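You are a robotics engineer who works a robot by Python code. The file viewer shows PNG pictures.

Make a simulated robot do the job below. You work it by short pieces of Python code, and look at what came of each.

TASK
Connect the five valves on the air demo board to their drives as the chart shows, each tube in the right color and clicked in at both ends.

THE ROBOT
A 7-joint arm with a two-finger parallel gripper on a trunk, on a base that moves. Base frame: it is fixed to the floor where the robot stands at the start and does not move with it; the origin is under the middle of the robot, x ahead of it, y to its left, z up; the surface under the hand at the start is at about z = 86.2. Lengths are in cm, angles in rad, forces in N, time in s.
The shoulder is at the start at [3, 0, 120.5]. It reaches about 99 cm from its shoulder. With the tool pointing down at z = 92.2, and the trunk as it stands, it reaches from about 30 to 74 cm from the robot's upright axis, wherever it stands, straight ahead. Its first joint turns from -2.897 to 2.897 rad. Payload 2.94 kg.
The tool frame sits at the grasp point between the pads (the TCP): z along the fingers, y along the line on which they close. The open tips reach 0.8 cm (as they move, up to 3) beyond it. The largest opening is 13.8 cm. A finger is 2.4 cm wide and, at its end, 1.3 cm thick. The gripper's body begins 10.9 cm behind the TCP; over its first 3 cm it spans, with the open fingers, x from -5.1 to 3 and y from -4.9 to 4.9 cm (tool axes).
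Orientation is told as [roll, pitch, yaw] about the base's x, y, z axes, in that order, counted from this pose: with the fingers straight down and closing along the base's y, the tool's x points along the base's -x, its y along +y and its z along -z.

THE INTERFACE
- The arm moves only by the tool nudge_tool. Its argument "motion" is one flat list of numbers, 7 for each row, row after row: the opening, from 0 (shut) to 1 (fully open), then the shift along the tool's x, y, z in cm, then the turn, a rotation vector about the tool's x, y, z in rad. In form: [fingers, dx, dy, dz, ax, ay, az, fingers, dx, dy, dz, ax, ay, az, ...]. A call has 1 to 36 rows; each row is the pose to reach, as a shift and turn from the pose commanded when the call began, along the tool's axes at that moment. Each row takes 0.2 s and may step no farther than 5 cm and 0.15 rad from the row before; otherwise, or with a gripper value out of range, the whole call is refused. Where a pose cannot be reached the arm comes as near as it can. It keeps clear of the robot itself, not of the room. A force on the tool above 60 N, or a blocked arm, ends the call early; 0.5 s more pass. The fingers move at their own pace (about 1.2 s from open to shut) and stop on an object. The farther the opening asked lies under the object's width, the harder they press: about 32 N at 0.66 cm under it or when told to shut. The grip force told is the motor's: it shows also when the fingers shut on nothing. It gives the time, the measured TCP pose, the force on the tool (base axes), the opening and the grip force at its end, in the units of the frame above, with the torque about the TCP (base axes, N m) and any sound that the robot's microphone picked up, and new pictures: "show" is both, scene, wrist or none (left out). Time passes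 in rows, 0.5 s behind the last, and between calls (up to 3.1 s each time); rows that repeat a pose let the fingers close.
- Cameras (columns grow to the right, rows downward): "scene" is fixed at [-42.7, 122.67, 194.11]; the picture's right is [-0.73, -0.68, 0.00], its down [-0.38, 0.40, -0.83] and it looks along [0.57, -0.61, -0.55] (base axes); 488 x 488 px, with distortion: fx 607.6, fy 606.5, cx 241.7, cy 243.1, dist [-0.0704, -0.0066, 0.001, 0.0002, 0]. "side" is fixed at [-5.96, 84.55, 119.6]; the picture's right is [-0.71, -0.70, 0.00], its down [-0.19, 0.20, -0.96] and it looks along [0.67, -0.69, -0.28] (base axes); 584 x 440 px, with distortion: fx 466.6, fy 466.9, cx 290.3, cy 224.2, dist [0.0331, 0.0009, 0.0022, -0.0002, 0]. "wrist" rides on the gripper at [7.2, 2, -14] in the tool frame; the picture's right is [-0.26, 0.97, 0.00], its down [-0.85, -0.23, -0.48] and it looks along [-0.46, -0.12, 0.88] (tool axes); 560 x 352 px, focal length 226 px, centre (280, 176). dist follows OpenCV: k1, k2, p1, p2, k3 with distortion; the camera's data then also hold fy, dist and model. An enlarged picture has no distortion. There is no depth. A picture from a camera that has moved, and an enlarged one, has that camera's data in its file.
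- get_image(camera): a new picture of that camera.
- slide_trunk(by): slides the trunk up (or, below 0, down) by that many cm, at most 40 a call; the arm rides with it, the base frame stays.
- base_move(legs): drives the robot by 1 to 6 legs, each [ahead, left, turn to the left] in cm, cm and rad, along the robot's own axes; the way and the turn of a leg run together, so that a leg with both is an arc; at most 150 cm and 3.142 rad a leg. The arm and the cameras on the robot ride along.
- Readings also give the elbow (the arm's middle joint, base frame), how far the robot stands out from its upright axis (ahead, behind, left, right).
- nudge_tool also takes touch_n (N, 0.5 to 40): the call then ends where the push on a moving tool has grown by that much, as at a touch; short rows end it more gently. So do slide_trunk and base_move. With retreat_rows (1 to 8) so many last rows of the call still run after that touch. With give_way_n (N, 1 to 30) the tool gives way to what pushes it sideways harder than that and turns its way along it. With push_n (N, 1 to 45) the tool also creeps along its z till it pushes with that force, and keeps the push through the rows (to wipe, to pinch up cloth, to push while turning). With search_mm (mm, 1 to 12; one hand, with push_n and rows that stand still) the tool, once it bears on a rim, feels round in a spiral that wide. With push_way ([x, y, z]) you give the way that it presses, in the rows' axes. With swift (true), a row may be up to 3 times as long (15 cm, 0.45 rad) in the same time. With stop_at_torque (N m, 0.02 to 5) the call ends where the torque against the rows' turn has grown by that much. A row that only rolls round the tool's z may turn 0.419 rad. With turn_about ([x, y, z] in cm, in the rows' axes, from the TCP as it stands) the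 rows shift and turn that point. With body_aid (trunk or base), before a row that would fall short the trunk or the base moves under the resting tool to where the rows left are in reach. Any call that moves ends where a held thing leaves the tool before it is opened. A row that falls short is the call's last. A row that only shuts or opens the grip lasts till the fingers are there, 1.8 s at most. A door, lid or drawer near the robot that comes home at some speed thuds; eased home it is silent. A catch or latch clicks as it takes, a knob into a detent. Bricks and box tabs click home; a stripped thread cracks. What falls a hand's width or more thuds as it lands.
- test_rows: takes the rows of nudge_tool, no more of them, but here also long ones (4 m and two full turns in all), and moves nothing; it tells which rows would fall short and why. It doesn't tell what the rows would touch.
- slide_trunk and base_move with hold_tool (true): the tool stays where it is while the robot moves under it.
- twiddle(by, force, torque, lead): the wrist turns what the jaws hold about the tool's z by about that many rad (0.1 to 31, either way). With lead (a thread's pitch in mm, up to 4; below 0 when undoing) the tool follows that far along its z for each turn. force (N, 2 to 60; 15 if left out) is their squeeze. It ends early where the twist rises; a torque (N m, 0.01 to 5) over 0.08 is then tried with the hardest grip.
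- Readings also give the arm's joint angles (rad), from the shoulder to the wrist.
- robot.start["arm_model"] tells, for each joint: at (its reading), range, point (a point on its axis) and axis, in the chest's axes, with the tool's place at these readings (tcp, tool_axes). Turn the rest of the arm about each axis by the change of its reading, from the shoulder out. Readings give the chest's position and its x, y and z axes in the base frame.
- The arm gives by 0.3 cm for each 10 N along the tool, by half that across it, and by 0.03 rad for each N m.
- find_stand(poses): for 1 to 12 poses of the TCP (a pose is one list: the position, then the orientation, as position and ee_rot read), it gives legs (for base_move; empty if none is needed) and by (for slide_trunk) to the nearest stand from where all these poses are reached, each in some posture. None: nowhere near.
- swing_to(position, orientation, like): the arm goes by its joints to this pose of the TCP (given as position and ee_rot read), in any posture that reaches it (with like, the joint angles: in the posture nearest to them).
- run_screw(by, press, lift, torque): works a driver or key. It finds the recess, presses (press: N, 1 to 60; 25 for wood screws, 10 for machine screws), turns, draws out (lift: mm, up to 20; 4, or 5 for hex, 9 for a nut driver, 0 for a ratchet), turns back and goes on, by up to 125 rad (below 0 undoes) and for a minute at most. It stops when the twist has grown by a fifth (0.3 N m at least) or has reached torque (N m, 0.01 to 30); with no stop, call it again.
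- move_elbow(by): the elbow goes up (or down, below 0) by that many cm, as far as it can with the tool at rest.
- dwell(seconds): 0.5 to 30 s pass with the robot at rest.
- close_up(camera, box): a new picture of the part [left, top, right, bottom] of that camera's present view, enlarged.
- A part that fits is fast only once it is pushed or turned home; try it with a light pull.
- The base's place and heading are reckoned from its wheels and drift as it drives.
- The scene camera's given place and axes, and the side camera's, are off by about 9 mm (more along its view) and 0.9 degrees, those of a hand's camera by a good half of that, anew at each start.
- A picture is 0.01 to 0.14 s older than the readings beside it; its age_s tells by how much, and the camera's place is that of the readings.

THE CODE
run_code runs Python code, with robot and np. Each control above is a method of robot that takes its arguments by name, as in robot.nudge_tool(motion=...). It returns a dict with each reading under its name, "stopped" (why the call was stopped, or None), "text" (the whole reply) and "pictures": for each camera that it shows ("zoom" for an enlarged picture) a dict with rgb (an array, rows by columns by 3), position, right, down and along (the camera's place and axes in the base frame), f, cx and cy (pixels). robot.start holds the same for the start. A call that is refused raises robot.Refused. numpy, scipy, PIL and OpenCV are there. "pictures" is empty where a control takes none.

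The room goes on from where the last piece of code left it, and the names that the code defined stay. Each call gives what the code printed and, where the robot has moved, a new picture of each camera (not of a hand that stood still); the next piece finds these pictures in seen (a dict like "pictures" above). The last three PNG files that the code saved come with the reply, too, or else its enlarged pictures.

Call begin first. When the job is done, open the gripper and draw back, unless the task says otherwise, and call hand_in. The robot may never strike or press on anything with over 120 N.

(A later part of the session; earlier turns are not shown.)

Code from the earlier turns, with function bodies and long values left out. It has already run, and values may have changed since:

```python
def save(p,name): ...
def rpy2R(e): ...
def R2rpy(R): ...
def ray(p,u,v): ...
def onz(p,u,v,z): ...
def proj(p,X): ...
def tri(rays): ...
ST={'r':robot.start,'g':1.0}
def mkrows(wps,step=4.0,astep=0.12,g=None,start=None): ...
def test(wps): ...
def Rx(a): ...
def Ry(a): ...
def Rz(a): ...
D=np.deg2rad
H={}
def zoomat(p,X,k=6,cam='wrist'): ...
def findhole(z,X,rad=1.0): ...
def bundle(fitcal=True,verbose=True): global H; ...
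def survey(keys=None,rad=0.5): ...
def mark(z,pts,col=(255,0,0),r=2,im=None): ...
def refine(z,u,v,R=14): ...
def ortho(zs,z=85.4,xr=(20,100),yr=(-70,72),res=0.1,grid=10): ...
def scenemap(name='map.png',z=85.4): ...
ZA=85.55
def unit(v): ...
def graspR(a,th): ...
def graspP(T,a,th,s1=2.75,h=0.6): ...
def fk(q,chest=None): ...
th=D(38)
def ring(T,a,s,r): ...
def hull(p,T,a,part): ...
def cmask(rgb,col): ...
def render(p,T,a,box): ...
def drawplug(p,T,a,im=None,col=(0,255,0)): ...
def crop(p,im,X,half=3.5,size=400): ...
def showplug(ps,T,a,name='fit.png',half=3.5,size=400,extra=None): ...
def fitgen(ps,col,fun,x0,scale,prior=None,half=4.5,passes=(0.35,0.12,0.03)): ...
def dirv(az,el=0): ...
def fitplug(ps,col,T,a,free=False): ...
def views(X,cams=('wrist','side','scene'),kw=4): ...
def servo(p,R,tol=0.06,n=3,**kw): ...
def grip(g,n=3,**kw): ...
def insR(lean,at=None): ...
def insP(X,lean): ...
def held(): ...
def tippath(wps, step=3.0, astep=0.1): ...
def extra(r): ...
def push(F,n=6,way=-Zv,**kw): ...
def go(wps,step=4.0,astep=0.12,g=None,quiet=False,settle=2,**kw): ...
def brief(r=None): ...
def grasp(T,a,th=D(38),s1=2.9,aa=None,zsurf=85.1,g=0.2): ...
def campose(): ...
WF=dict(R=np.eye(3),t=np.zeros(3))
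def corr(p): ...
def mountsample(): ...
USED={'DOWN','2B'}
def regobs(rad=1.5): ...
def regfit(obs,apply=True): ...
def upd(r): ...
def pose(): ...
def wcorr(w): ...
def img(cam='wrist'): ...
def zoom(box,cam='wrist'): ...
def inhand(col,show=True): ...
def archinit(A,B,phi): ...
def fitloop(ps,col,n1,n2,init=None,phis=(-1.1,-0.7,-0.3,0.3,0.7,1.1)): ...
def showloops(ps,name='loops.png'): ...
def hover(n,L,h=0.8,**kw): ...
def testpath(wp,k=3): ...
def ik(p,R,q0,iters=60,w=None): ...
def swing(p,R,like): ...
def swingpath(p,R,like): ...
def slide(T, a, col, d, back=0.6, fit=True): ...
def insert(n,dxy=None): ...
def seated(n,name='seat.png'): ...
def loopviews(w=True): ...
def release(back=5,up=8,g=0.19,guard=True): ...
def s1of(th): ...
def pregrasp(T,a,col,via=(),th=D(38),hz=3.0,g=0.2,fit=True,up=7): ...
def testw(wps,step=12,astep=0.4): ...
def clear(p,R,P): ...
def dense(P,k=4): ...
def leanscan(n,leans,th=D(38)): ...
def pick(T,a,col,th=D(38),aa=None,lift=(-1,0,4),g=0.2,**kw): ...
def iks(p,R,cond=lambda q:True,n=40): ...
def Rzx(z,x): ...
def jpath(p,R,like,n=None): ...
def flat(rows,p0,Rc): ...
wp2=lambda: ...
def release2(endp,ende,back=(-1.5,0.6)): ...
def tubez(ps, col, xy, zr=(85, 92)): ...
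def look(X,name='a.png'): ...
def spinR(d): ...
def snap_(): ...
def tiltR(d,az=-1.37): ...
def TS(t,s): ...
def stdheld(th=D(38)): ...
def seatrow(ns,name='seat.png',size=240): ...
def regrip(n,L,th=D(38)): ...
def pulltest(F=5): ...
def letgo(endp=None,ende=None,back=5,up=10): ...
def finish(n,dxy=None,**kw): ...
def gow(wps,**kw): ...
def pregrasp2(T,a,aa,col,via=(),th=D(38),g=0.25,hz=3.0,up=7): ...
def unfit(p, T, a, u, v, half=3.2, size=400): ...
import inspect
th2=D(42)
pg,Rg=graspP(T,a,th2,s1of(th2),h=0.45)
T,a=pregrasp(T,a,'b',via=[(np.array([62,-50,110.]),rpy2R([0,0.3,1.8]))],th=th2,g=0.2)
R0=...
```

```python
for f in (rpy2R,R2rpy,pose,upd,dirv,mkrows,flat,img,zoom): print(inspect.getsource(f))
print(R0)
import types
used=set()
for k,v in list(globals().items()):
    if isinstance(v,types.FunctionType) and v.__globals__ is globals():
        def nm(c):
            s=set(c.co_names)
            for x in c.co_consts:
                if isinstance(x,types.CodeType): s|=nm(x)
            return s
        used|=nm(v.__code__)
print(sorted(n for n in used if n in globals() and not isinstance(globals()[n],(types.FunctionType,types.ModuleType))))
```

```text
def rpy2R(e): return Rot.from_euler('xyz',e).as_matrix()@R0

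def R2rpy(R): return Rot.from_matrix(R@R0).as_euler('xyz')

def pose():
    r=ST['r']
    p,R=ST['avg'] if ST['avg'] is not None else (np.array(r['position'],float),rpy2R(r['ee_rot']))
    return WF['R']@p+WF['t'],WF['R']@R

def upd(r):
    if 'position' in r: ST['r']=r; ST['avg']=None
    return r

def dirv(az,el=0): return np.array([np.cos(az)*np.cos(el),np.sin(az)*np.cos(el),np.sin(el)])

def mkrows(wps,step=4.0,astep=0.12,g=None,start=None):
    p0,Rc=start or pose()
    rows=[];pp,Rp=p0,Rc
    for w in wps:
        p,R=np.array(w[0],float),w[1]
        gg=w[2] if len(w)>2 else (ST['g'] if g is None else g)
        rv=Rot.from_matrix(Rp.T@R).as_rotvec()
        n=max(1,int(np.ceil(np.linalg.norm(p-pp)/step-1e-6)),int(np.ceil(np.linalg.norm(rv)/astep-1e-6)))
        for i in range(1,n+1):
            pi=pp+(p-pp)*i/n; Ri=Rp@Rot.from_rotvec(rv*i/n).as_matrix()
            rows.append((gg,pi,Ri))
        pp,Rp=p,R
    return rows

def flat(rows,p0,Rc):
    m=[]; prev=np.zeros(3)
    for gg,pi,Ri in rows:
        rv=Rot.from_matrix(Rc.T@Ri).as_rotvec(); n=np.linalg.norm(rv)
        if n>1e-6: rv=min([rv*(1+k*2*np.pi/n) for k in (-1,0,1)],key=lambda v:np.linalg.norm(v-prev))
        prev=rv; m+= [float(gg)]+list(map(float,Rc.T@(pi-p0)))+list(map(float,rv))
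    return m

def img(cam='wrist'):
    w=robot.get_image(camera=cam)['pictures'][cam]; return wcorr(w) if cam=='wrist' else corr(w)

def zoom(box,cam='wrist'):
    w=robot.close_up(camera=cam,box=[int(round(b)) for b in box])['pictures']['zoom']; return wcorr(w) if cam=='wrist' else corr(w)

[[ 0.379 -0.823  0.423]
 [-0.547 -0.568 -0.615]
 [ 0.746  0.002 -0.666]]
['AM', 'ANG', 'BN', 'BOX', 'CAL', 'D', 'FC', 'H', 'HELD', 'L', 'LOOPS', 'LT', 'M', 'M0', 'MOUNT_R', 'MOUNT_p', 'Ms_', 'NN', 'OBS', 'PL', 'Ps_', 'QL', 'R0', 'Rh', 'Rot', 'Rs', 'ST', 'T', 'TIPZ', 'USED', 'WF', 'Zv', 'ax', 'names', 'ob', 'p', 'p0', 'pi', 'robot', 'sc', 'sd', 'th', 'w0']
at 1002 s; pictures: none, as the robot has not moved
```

```python
R0=np.diag([-1.,1.,-1.])
def nm(c):
    s=set(c.co_names)
    for x in c.co_consts:
        if isinstance(x,types.CodeType): s|=nm(x)
    return s
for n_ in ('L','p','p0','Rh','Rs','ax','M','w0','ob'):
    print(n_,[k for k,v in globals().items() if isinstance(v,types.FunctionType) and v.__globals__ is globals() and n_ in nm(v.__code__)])
print(pose(),held())
for ln in (-85,-70,-60):
    Ri=insR(D(ln)); Xa=held()[0]; Ra=pose()[1]
    wp=tippath([(Xa+[-2,4,8],Ra),([62,-35,103],Ri),([61.4,-16,103],Ri),(H['4A']+[0,0,9],Ri),(H['4A']+[0,0,-1],Ri)])
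    print(ln,testpath(wp), insP(H['4A'],D(ln))[0], R2rpy(Ri))
```

```text
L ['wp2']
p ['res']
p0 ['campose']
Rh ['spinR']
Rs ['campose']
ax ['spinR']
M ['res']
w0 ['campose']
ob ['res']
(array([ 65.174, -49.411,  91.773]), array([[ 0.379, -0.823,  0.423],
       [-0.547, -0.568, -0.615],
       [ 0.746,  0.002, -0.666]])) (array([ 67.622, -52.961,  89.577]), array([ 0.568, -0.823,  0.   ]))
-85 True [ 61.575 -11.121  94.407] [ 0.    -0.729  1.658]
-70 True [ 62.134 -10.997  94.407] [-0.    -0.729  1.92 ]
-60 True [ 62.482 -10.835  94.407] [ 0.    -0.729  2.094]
at 1002 s; pictures: scene, wrist, side
```

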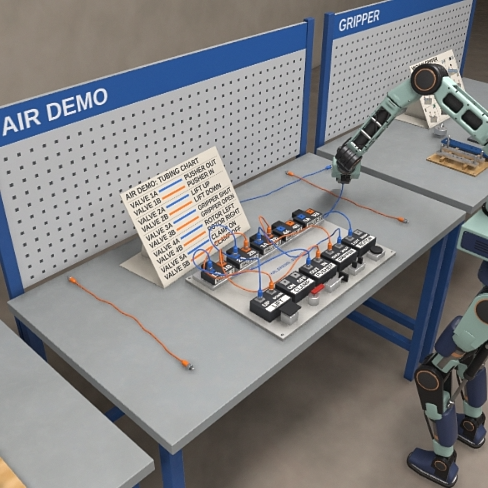

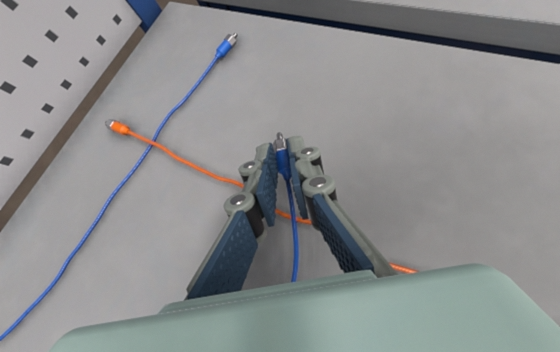

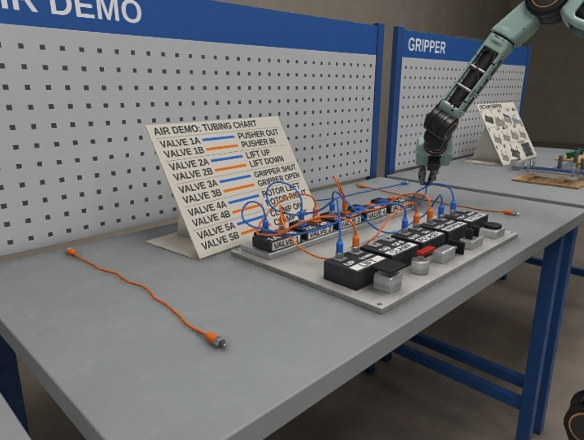

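```python
LN=D(-85); Ri=insR(LN); Xa=held()[0]; Ra=pose()[1]
wp=tippath([(Xa+[-2,4,7],Ra),([62,-33,101],Ri)],step=2.5,astep=0.08)
assert testpath(wp)
r=go(wp,touch_n=6)
T2,a2=held(); ps=views(T2-2*a2); showplug(ps,T2,a2)
```

```text
t 1011.3 pos [ 62.05 -35.16 105.38] rpy [ 0.001 -0.733  1.656] F [0.2, 0.0, 0.3] open 1.25 ff 32.0 stop  q [ 0.71  1.15  1.06  1.22 -0.21  1.21 -1.6 ]
at 1012 s; pictures: scene, wrist, side, fit.png
```

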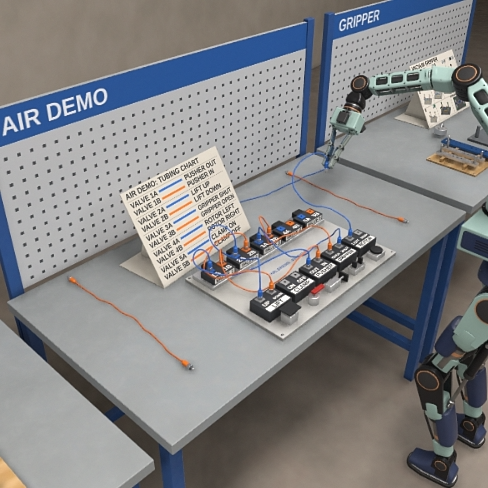

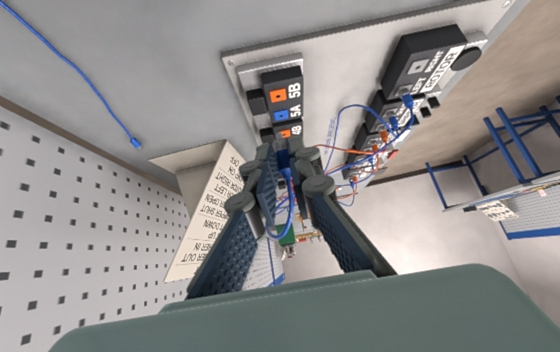

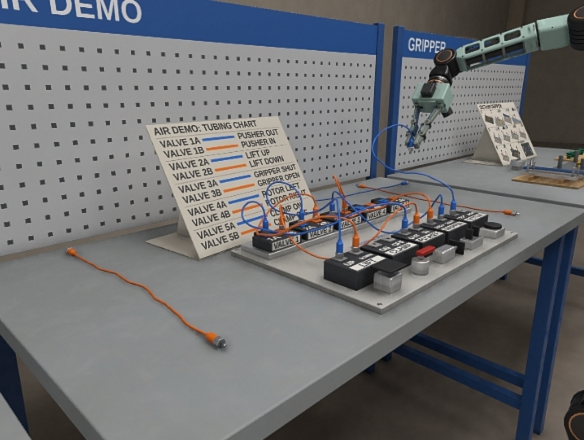

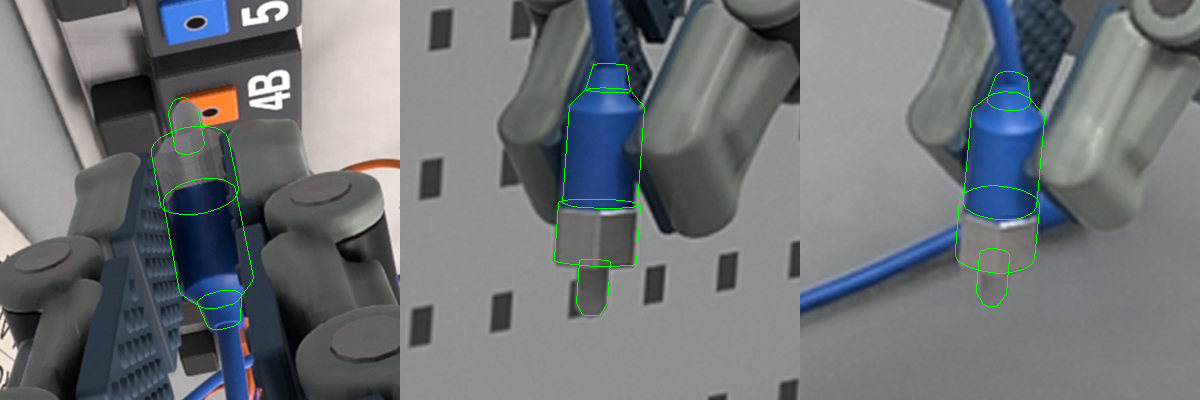

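```python
wp=tippath([([61.8,-16,100],Ri),(H['4A']+[0,-0.5,7],Ri)],step=2.0)
assert testpath(wp)
r=go(wp,touch_n=6); assert not r['stopped']
r=go(tippath([(H['4A']+[0,0,2.5],Ri)],step=0.6),touch_n=5); assert not r['stopped']
ps=hover('4A',LN)
```

```text
t 1022.5 pos [ 61.51 -11.77 101.16] rpy [ 0.001 -0.732  1.654] F [-0.2, -0.3, 1.0] open 1.25 ff 31.3 stop  q [ 0.32  1.18  0.99  1.27 -0.2   0.88 -1.36]
t 1024.8 pos [ 61.41 -11.08  97.04] rpy [ 0.004 -0.723  1.655] F [0.5, 0.1, -0.2] open 1.25 ff 32.1 stop  q [ 0.29  1.24  0.96  1.25 -0.22  0.83 -1.38]
tip-hole [ 0.1   -0.07   0.757] [ 0.004 -0.    -1.   ] F [0.3, 0.1, 0.5]
at 1026 s; pictures: scene, wrist, side, fit.png
```

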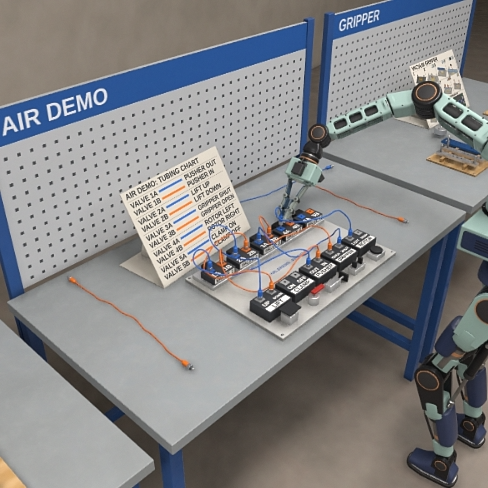

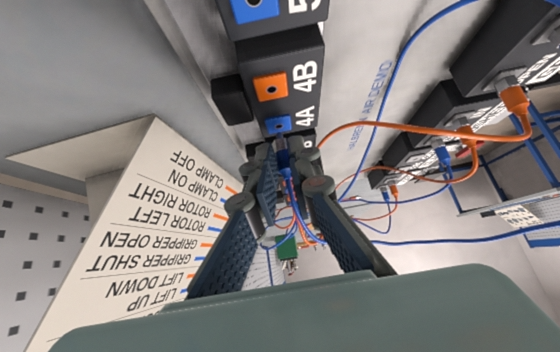

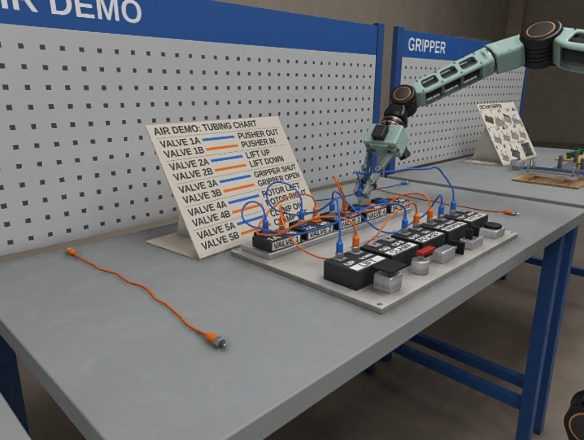

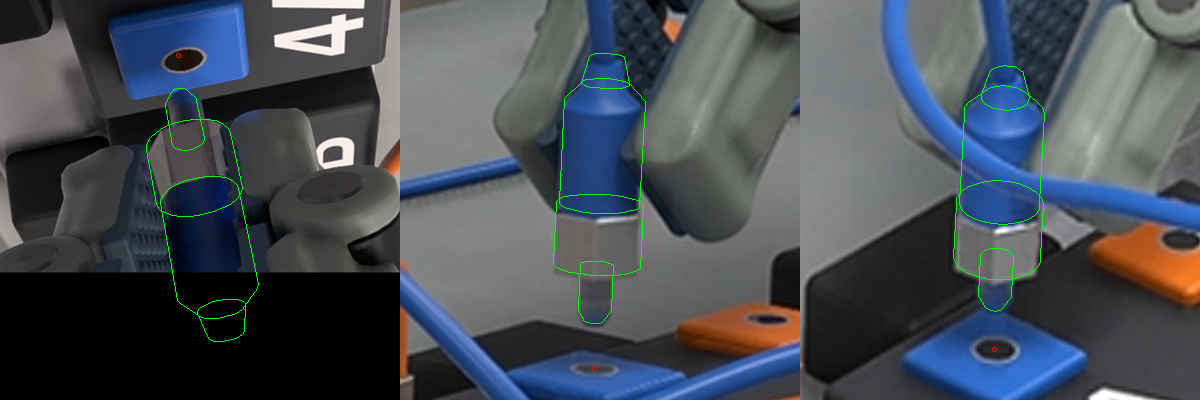

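```python
finish('4A',(-0.16,0.13),back=6,up=10)
```

```text
touch at [ 0.043  0.081 -0.249] [0.1, 0.3, -0.5]
push 7 tip [61.34  -8.963 89.686] F [-0.6, -0.3, 6.1] open 1.25 ['mean force: [0.43, -0.45, 5.66]']
push 17 tip [61.454 -8.982 89.246] F [0.4, -2.1, 16.4] open 1.25 ['mean force: [-0.07, -1.75, 13.0]', 'heard: snap']
SNAP [ 0.071 -0.05  -0.849]
push 2 tip [61.461 -8.989 89.252] F [1.4, -0.8, 0.4] open 1.25 ['mean force: [0.57, -0.74, 5.1]']
push 5 tip [61.435 -8.96  89.108] F [-1.3, -2.9, -5.5] open 1.25 ['mean force: [0.21, -1.54, -5.49]']
PULL [0.21, -1.54, -5.49] rise -0.14 held
push 1.5 tip [61.436 -8.941 89.112] F [-0.4, -3.5, 4.6] open 1.25 ['mean force: [-1.42, -2.56, 0.81]']
t 1039.2 pos [ 61.6  -11.18  93.43] rpy [ 0.009 -0.723  1.645] F [-0.7, 0.0, -0.2] open 2.65 ff 0.0 stop  q [ 0.28  1.3   0.94  1.24 -0.23  0.8  -1.41]
t 1046.2 pos [ 61.71 -15.13 107.65] rpy [-0.001 -0.73   1.651] F [-0.6, -0.8, -0.4] open 2.65 ff 0.0 stop  q [ 0.39  1.07  1.03  1.27 -0.16  0.99 -1.36]
at 1046 s; pictures: scene, wrist, side, seat.png
```

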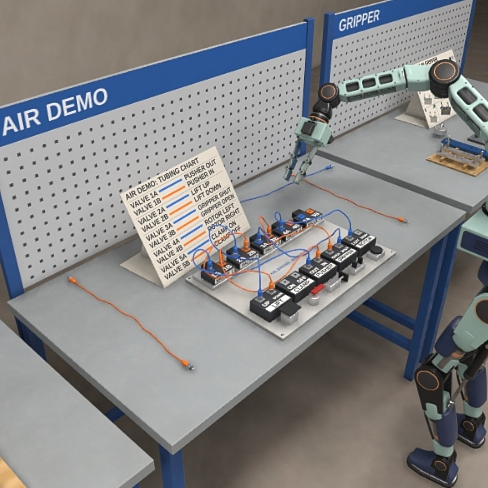

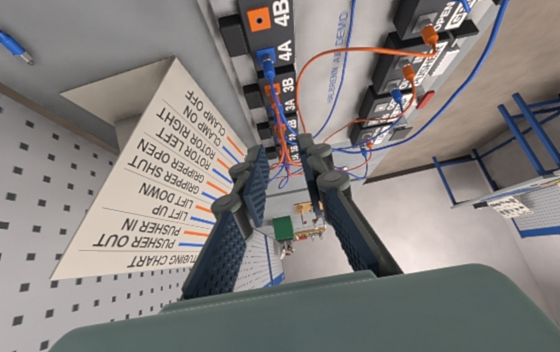

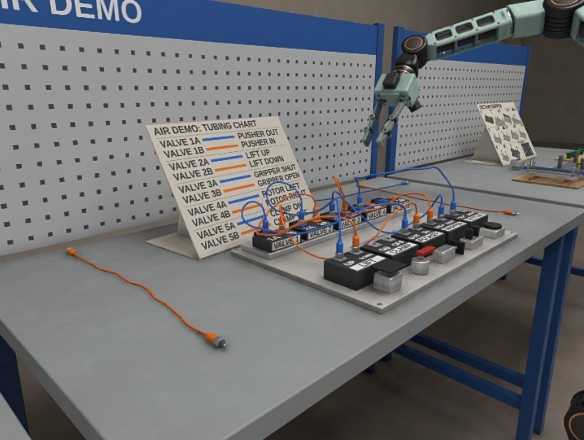

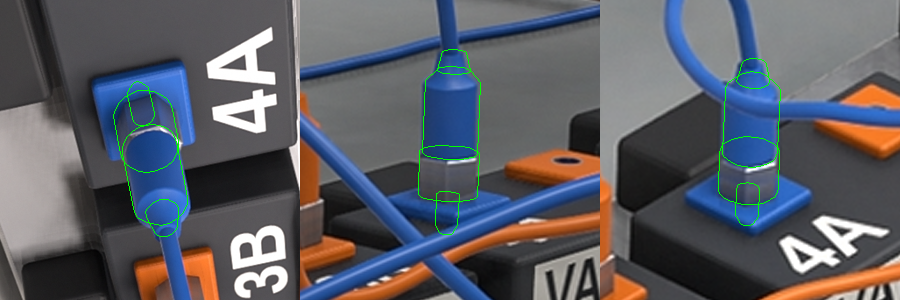

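```python
T=np.array([36.0,-47.8,ZA]); a=unit([-1,-0.05,0])
T,a=pregrasp(T,a,'o',via=[(np.array([60,-30,113.]),rpy2R([0,-0.4,1.2])),(np.array([48,-46,110.]),rpy2R([0,0.3,0.1]))],th=D(40),g=0.2)
print(ST['r']['joint angles'])
```

```text
t 1051.5 pos [ 40.13 -47.66  90.99] rpy [0.    0.876 0.047] F [0.0, -0.1, -0.6] open 2.72 ff 0.1 stop  q [ 0.28  1.13  0.3   1.36 -0.32  1.59  0.08]
plug [ 35.98  -48.072  85.55 ] [-0.993 -0.118  0.   ] q [0.99]
[0.276, 1.133, 0.298, 1.356, -0.319, 1.587, 0.084]
at 1051 s; pictures: scene, wrist, side, fit.png
```

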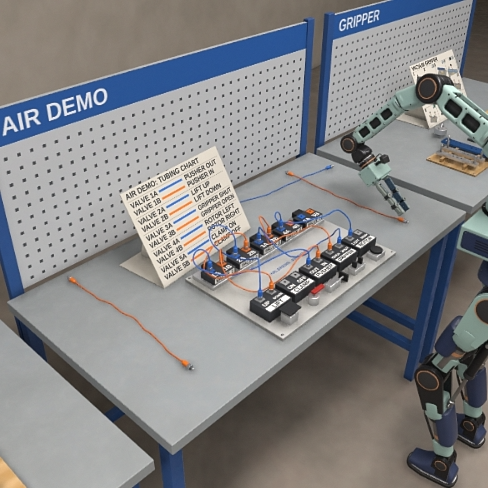

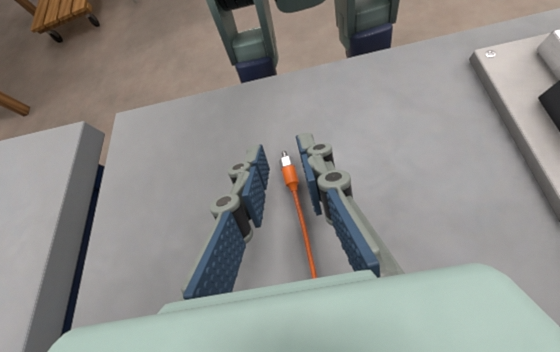

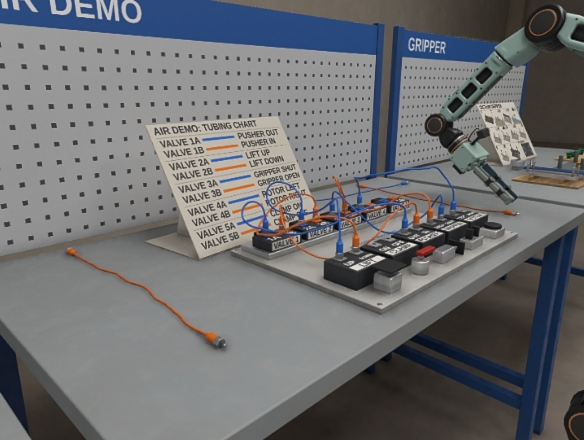

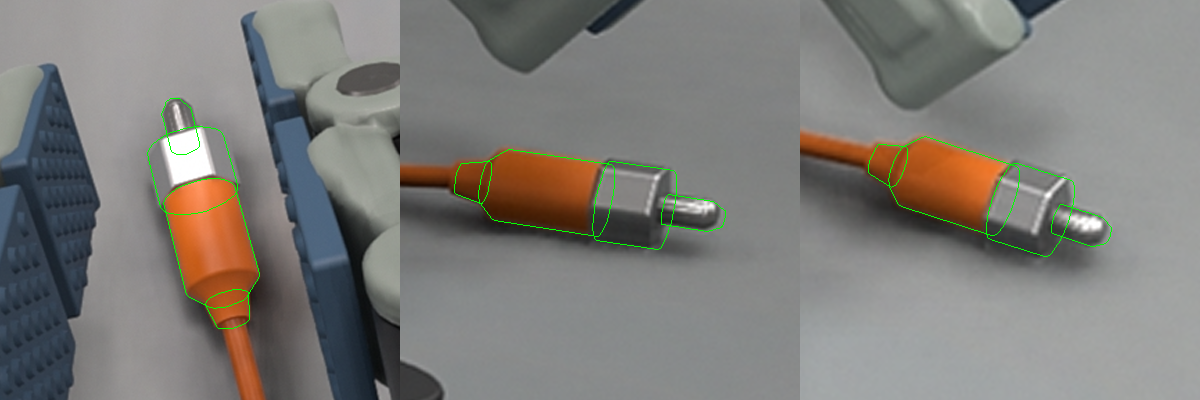

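```python
pick(T,a,'o',th=D(40),lift=(1,0,4))
for ln in (150,165,180,200,230,260):
    Ri=insR(D(ln)); Xa=held()[0]; Ra=pose()[1]
    wp=tippath([(Xa+[4,2,6],Ra),([44,-33,100],Ri),(H['RIGHT']+[0,0,8],Ri),(H['RIGHT']+[0,0,-1],Ri)])
    print(ln,testpath(wp), insP(H['RIGHT'],D(ln))[0], R2rpy(Ri))
```

```text
touch True C1 [ 38.892 -47.597  85.039] want [ 38.882 -47.727  85.1  ]
t 1058.2 pos [ 40.14 -47.41  87.83] rpy [0.006 0.871 0.125] F [0.5, -0.4, -0.7] open 1.27 ff 32.1 stop  q [ 0.24  1.19  0.29  1.34 -0.36  1.54  0.06]
in hand [ 1.083 -0.109  4.833] [0.644 0.006 0.765]
inhand shift [-0.114  0.009] [0.8] {'T': array([1.11 , 0.   , 4.666]), 'a': array([0.644, 0.   , 0.765]), 'col': 'o'}
150 True [ 39.805 -22.938  94.419] [ 0.    -0.7   -0.524]
165 True [ 39.59  -23.458  94.419] [ 0.    -0.7   -0.262]
would fall short: row 6, 7, 8, 9 (row 6: joint 4 at its end (1 is at the shoulder); short by 0.4 cm and 0.052 rad; the last pose is in reach with the trunk moved by -25.0 cm; with body_aid the robot looks for a place from which the rows are in reach)
180 False [ 39.517 -24.016  94.419] [ 0.  -0.7 -0. ]
would fall short: row 6, 7, 8, 9 (row 6: joint 4 at its end (1 is at the shoulder); short by 0.4 cm and 0.052 rad; the last pose is in reach with the trunk moved by -20.0 cm; with body_aid the robot looks for a place from which the rows are in reach)
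200 False [ 39.647 -24.753  94.419] [-0.    -0.7    0.349]
would fall short: row 9 (row 9: joint 4 at its end (1 is at the shoulder); short by 5.8 cm and 0.0 rad; another posture of the arm reaches the last pose; with body_aid the robot looks for a place from which the rows are in reach)
230 False [ 40.287 -25.667  94.419] [-0.    -0.7    0.873]
260 True [ 41.298 -26.139  94.419] [-0.    -0.7    1.396]
at 1060 s; pictures: scene, wrist, side, ih.png
```

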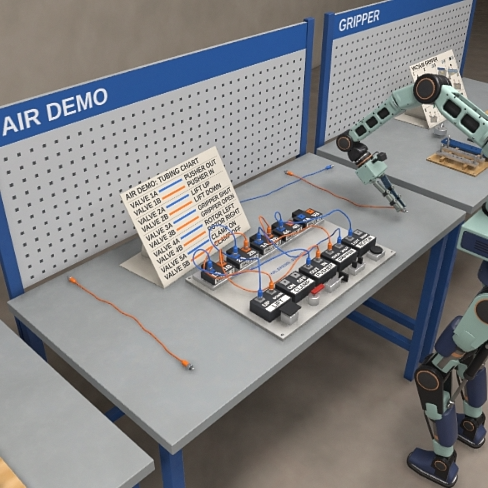

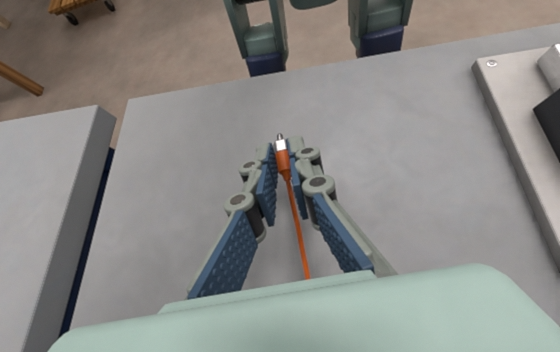

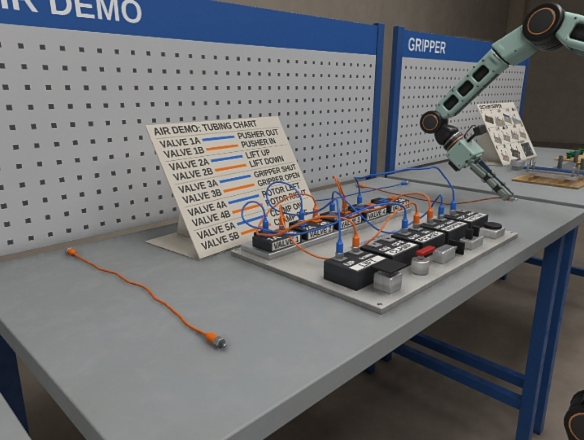

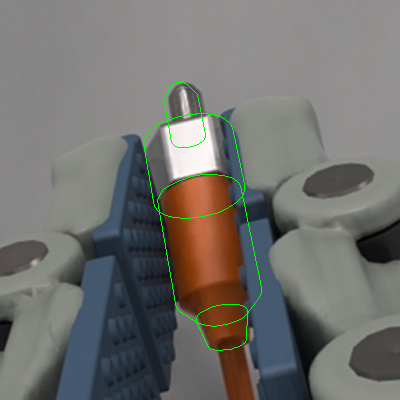

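```python
LN=D(162); Ri=insR(LN); Xa=held()[0]; Ra=pose()[1]
wp=tippath([(Xa+[5,3,6],Ra),([44,-32,100],Ri),(H['RIGHT']+[0,-1,8],Ri)],step=2.0,astep=0.07)
assert testpath(wp)
r=go(wp,touch_n=6); assert not r['stopped']
r=go(tippath([(H['RIGHT']+[0,0,2.5],Ri)],step=0.6),touch_n=5); assert not r['stopped']
ps=hover('RIGHT',LN)
```

```text
t 1073.0 pos [ 39.52 -24.38 102.38] rpy [-0.005 -0.698 -0.315] F [0.4, -0.4, -0.5] open 1.27 ff 32.1 stop  q [-0.58  0.3   0.28  2.45 -1.49  0.71  2.5 ]
t 1075.8 pos [ 39.56 -23.24  96.91] rpy [ 0.005 -0.701 -0.322] F [1.0, 0.5, 0.2] open 1.27 ff 31.2 stop  q [-0.62  0.49  0.27  2.43 -1.69  0.76  2.76]
tip-hole [-0.171 -0.162  0.926] [ 0.001 -0.011 -1.   ] F [-0.8, -0.3, -0.6]
at 1078 s; pictures: scene, wrist, side, fit.png
```

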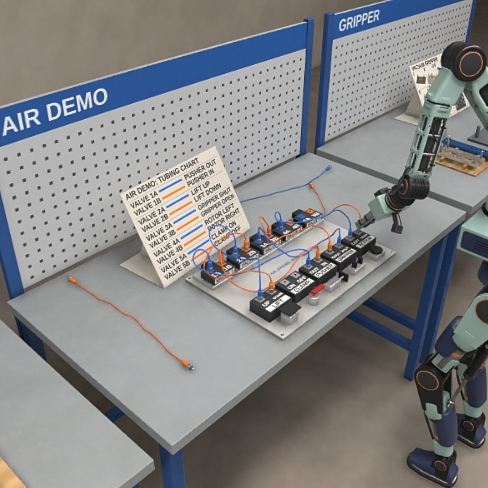

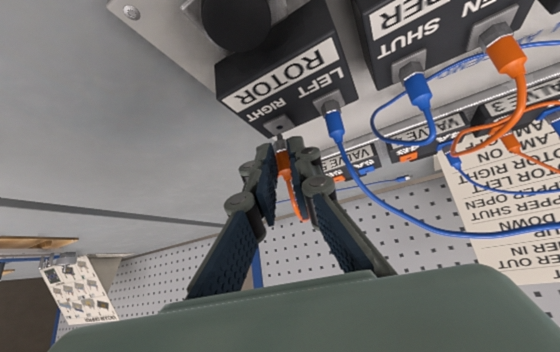

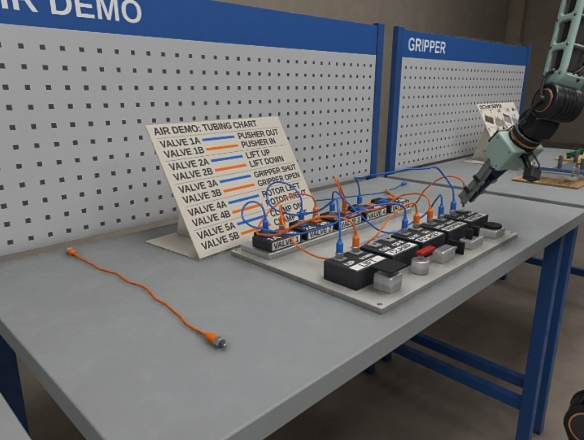

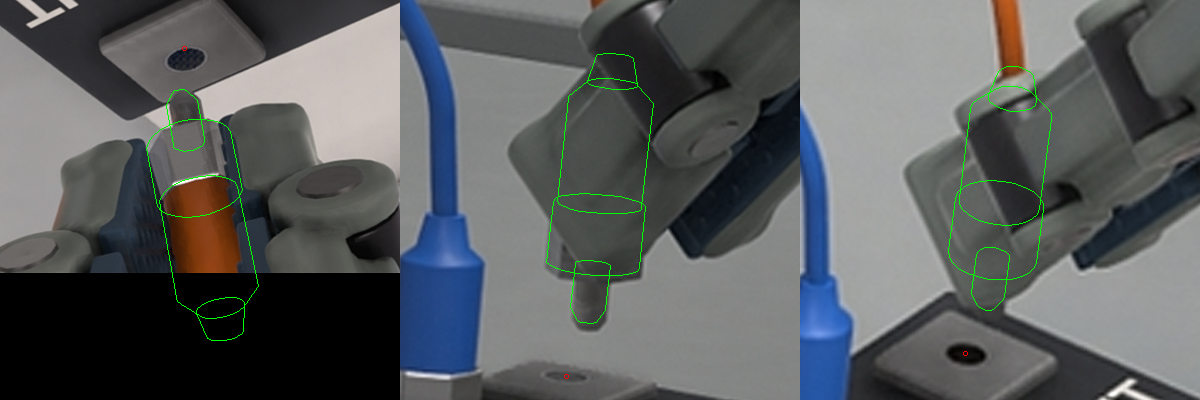

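```python
finish('RIGHT',(0.26,0.13),endp=(42,-28,111),ende=(0,0,-0.2))
```

```text
touch at [ 0.029 -0.12  -0.215] [0.9, -0.4, -1.3]
push 7 tip [ 41.68  -24.077  89.82 ] F [-0.6, -0.4, 7.3] open 1.27 ['mean force: [-0.58, 0.05, 5.46]']
push 17 tip [ 41.713 -24.102  89.234] F [-2.8, -1.6, 17.1] open 1.27 ['mean force: [-1.03, -0.89, 12.63]', 'heard: snap']
SNAP [ 0.04  -0.086 -0.9  ]
push 2 tip [ 41.688 -24.101  89.238] F [1.1, -0.7, 2.2] open 1.27 ['mean force: [-0.54, -1.45, 5.24]']
push 5 tip [ 41.739 -24.046  89.209] F [-3.1, 0.8, -5.2] open 1.27 ['mean force: [-1.0, 0.04, -5.14]']
PULL [-1.0, 0.04, -5.14] rise -0.03 held
push 1.5 tip [ 41.752 -24.052  89.21 ] F [-2.3, -0.2, 3.3] open 1.27 ['mean force: [-1.68, 0.12, 0.44]']
t 1090.0 pos [ 39.59 -23.31  93.48] rpy [-0.01  -0.704 -0.311] F [0.5, 0.7, -1.7] open 2.61 ff 0.1 stop  q [-0.63  0.61  0.26  2.41 -1.79  0.8   2.87]
t 1099.5 pos [ 41.91 -27.93 110.94] rpy [-0.001  0.001 -0.205] F [-0.7, 0.1, 0.7] open 2.61 ff 0.0 stop  q [ 0.15  0.23  0.55  1.97 -0.14  0.98  0.67]
at 1099 s; pictures: scene, wrist, side, seat.png
```

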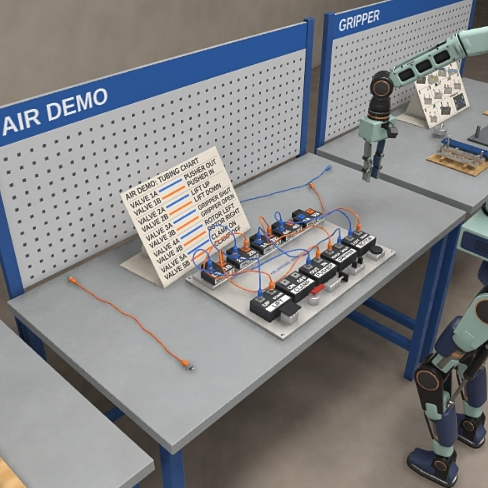

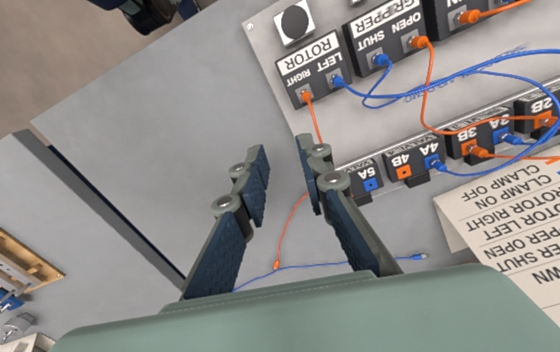

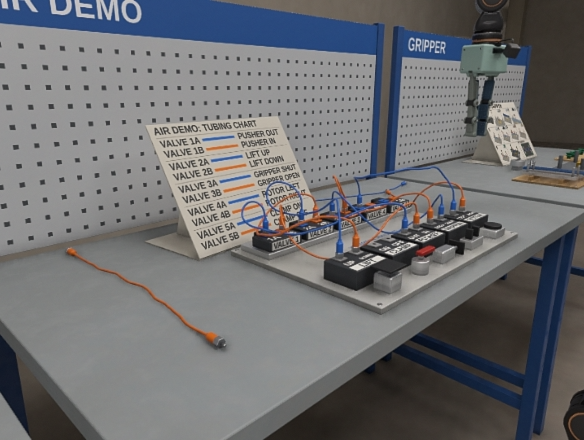

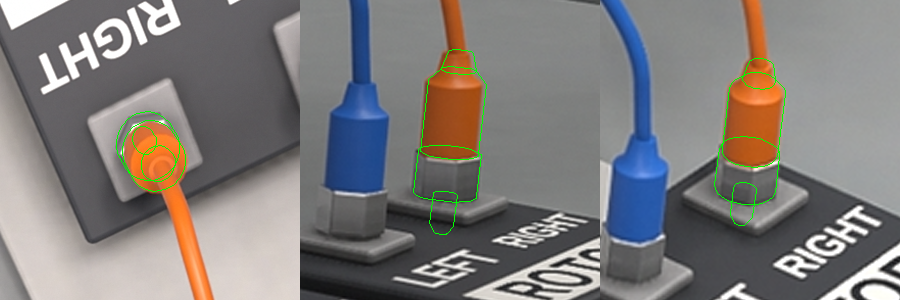

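```python
gow([(np.array([58,-48,110.]),rpy2R([0,-0.3,0]))],g=0.8)
zs=scenemap()
w=img(); z1=zoomat(w,np.array([82,-46,85.5]),2.0)
ortho([z1],85.4,xr=(65,98),yr=(-70,-25),res=0.05).save('o2.png')
```

```text
t 1101.5 pos [ 57.74 -48.25 109.94] rpy [ 0.005 -0.298 -0.009] F [-0.1, -0.3, -0.2] open 11.03 ff 0.1 stop  q [ 0.51  0.42  0.46  1.78 -0.23  0.69  0.06]
at 1102 s; pictures: scene, wrist, side, map.png, o2.png
```

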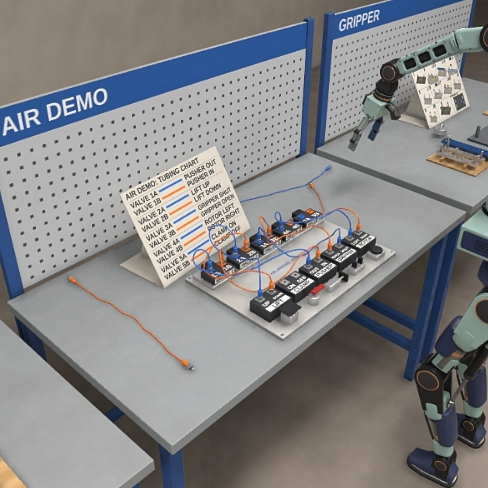

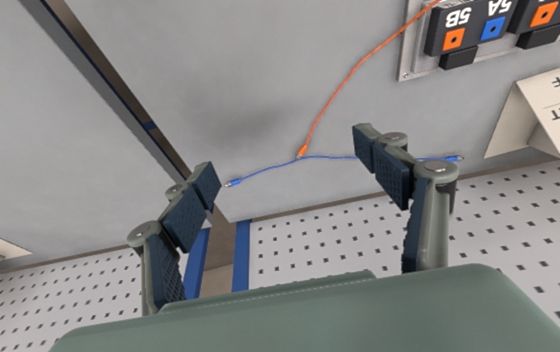

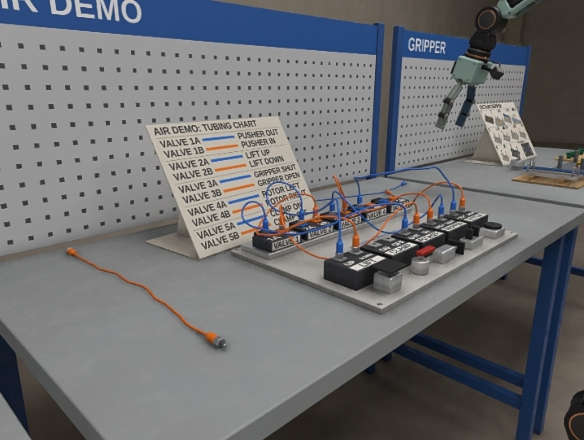

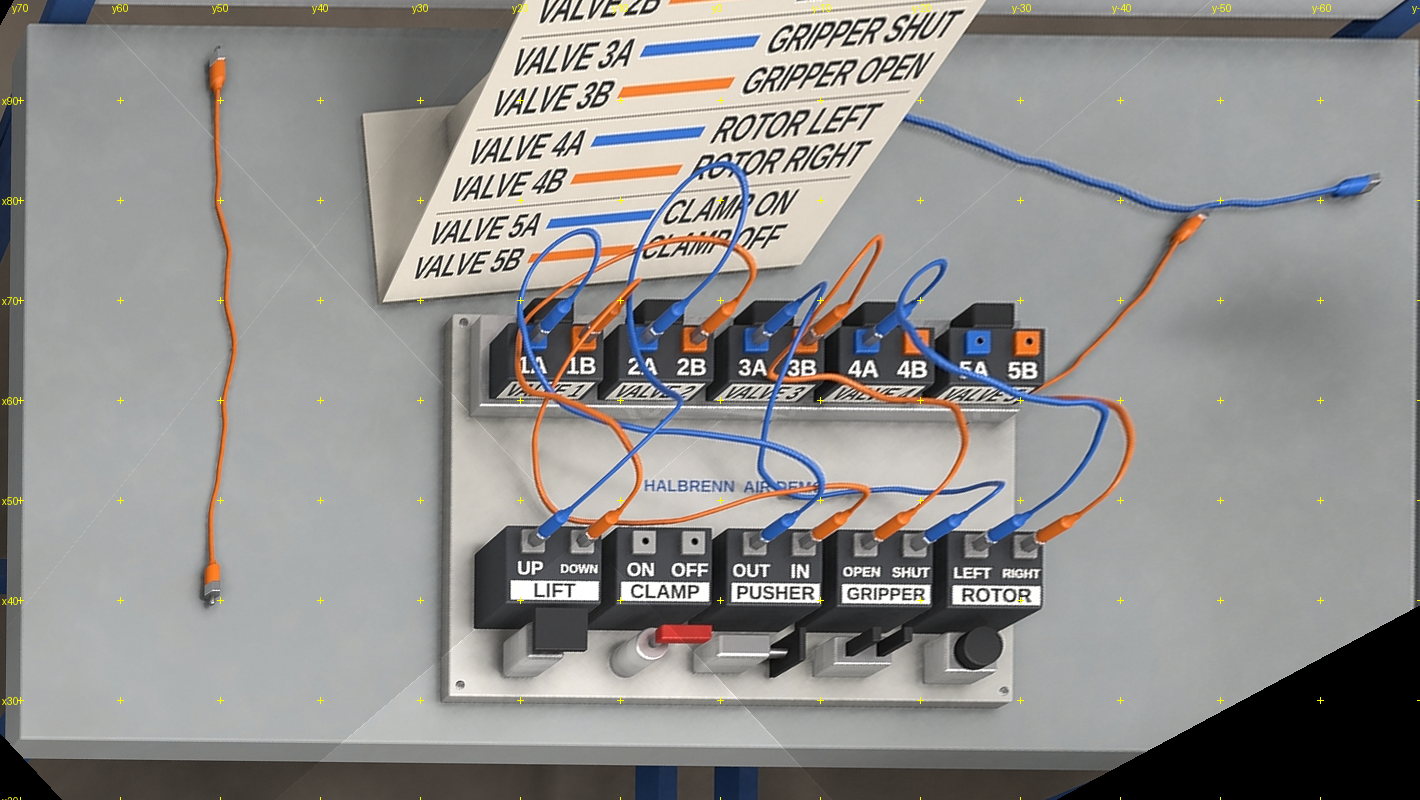

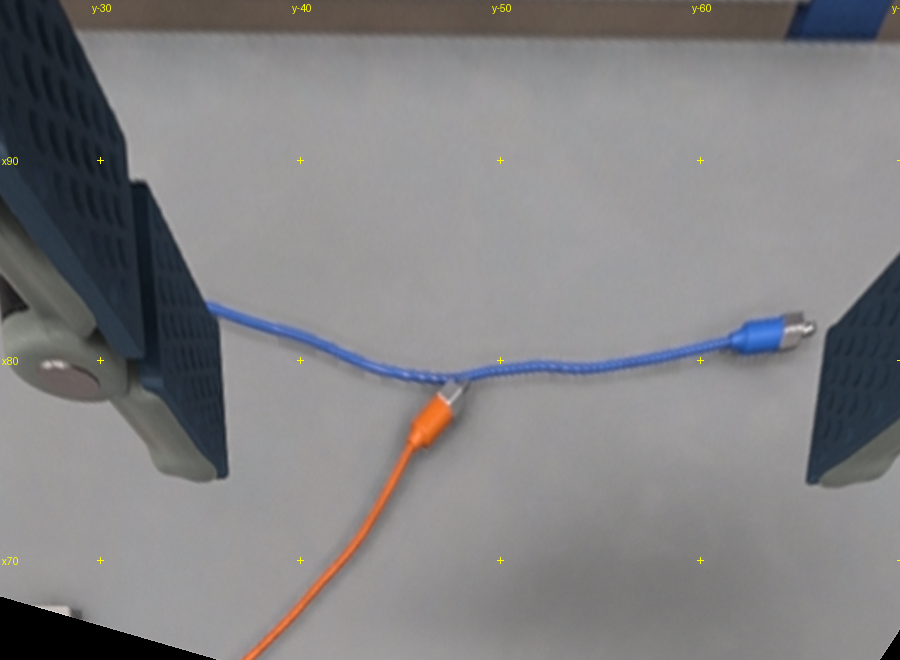

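```python
T=np.array([79.0,-48.3,ZA]); a=unit([0.78,-0.62,0])
for t_ in (38,44):
    pg,Rg=graspP(T,a,D(t_),s1of(D(t_)),h=0.45); print(t_,pg,R2rpy(Rg))
    print(testw([(np.array([64,-50,108.]),rpy2R([0,0.3,1.8])),(pg+[0,0,10],Rg),(pg+[0,0,3],Rg),(pg,Rg)]))
    iks(pg,Rg,n=20)
```

```text
38 [ 75.552 -45.56   87.831] [0.    0.908 2.47 ]
True
[-0.73  1.44 -0.94  1.4   0.38  0.13 -2.16] elbow [ 32. -20. 123.]
[-0.67  1.37 -0.82  1.4  -0.43  0.13 -1.44] elbow [ 33. -21. 125.]
[-0.66  1.36 -0.8   1.4   2.56 -0.14  1.83] elbow [ 33. -22. 126.]
[-0.52  1.25 -0.55  1.4   1.85 -0.29  2.34] elbow [ 34. -26. 129.]
[-0.38  1.19 -0.33  1.4  -1.52  0.43 -0.73] elbow [ 36. -30. 131.]
[-0.27  1.16 -0.16  1.4   1.5  -0.54  2.41] elbow [ 36. -33. 132.]
[-0.05  1.17  0.18  1.4  -1.84  0.75 -0.8 ] elbow [ 37. -39. 132.]
[-0.03  1.17  0.21  1.4   1.28 -0.77  2.34] elbow [ 38. -40. 132.]
[ 0.19  1.25  0.55  1.4   1.1  -0.97  2.23] elbow [ 38. -46. 129.]
[ 0.28  1.31  0.7   1.4  -2.14  1.07 -0.98] elbow [ 38. -49. 127.]
44 [ 75.634 -45.625  87.978] [0.    0.803 2.47 ]
True
[-0.63  1.33 -0.82  1.37  0.29  0.19 -2.21] elbow [ 33. -23. 127.]
[-0.54  1.26 -0.65  1.37 -0.47  0.2  -1.59] elbow [ 34. -25. 129.]
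[-0.5   1.23 -0.58  1.37  2.43 -0.23  1.75] elbow [ 35. -27. 130.]
[-0.4   1.18 -0.41  1.37 -1.09  0.31 -1.14] elbow [ 35. -29. 131.]
[-0.36  1.17 -0.35  1.37  1.96 -0.34  2.05] elbow [ 36. -30. 132.]
[-0.27  1.14 -0.19  1.37 -1.36  0.44 -1.02] elbow [ 36. -33. 132.]
[-0.13  1.13  0.02  1.37  1.6  -0.56  2.16] elbow [ 37. -37. 133.]
[-0.04  1.14  0.16  1.37 -1.64  0.65 -0.99] elbow [ 37. -40. 133.]
[ 0.28  1.28  0.7   1.37  1.16 -0.98  2.04] elbow [ 38. -49. 129.]
[ 0.31  1.3   0.74  1.37 -2.01  1.01 -1.12] elbow [ 38. -50. 128.]
at 1102 s; pictures: scene, wrist, side
```

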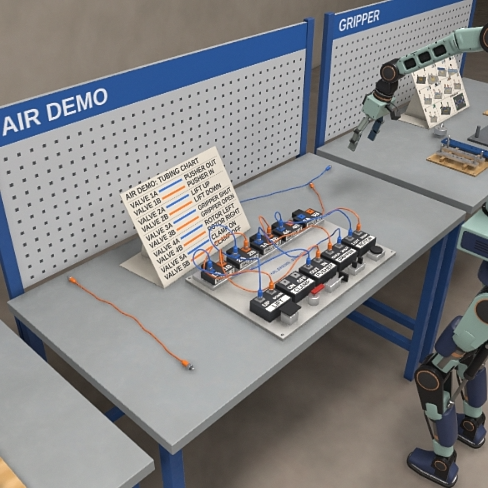

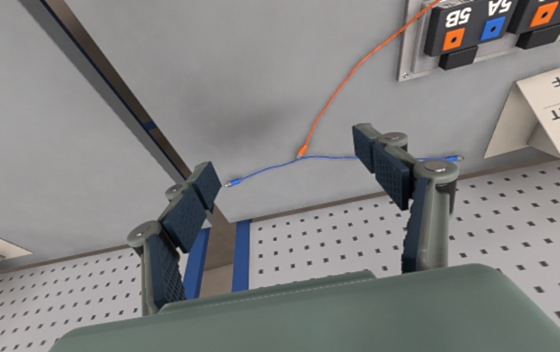

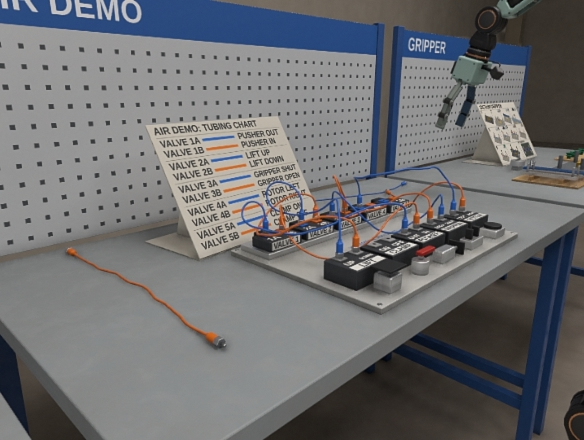

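```python
th2=D(42)
T,a=pregrasp(T,a,'o',via=[(np.array([64,-50,108.]),rpy2R([0,0.3,1.8]))],th=th2,g=0.18)
```

```text
t 1107.4 pos [ 75.63 -45.44  90.99] rpy [-0.001  0.836  2.468] F [0.7, -0.5, -0.1] open 2.49 ff 0.1 stop  q [ 0.03  1.1   0.27  1.4  -1.72  0.74 -1.  ]
plug [ 79.128 -48.315  85.55 ] [ 0.748 -0.663  0.   ] q [0.99]
at 1107 s; pictures: scene, wrist, side, fit.png
```

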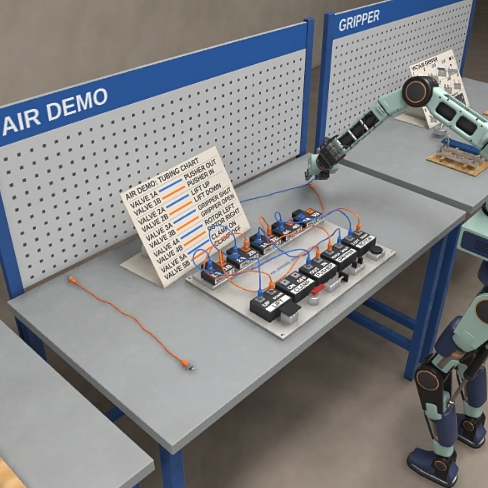

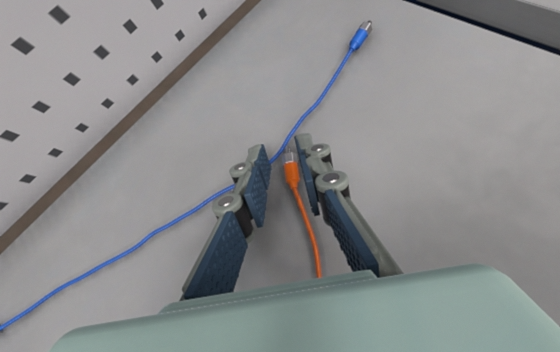

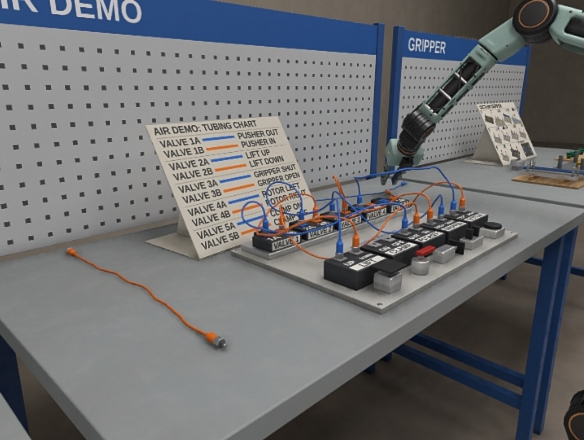

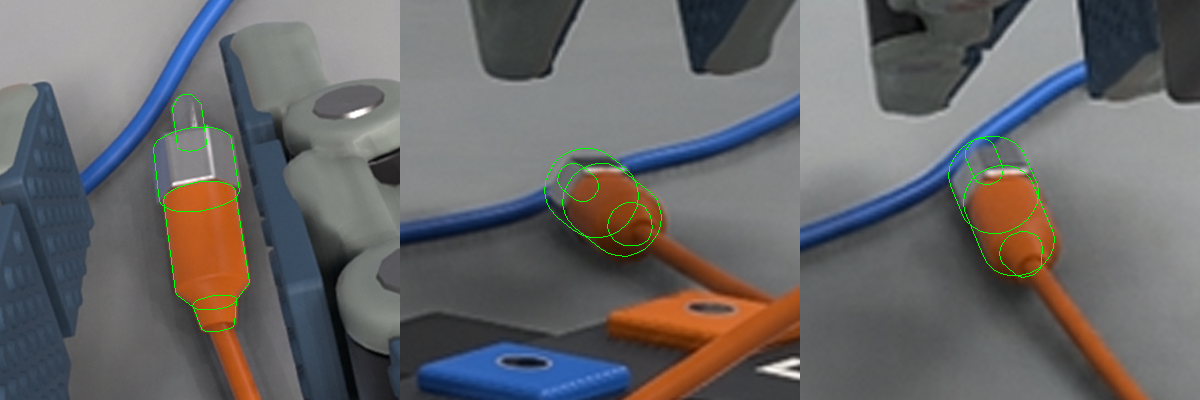

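```python
pick(T,a,'o',th=th2,lift=(-1.5,1.2,4),g=0.17)
for ln in (-95,-85,-70):
    Ri=insR(D(ln)); Xa=held()[0]; Ra=pose()[1]
    wp=tippath([(Xa+[-7,4,7],Ra),([62,-33,101],Ri),([61.4,-19,101],Ri),(H['4B']+[0,0,7],Ri),(H['4B']+[0,0,-1],Ri)])
    print(ln,testpath(wp))
```

```text
touch True C1 [ 76.885 -46.377  85.105] want [ 76.893 -46.335  85.1  ]
t 1114.3 pos [ 75.72 -45.48  87.76] rpy [-0.001  0.84   2.419] F [0.7, -0.4, -0.6] open 1.27 ff 32.0 stop  q [ 0.01  1.18  0.27  1.33 -1.72  0.78 -0.96]
in hand [1.269 0.1   4.733] [0.667 0.007 0.745]
inhand shift [-0.164  0.013] [0.8] {'T': array([1.259, 0.   , 4.531]), 'a': array([0.667, 0.   , 0.745]), 'col': 'o'}
-95 True
-85 True
-70 True
at 1116 s; pictures: scene, wrist, side, ih.png
```

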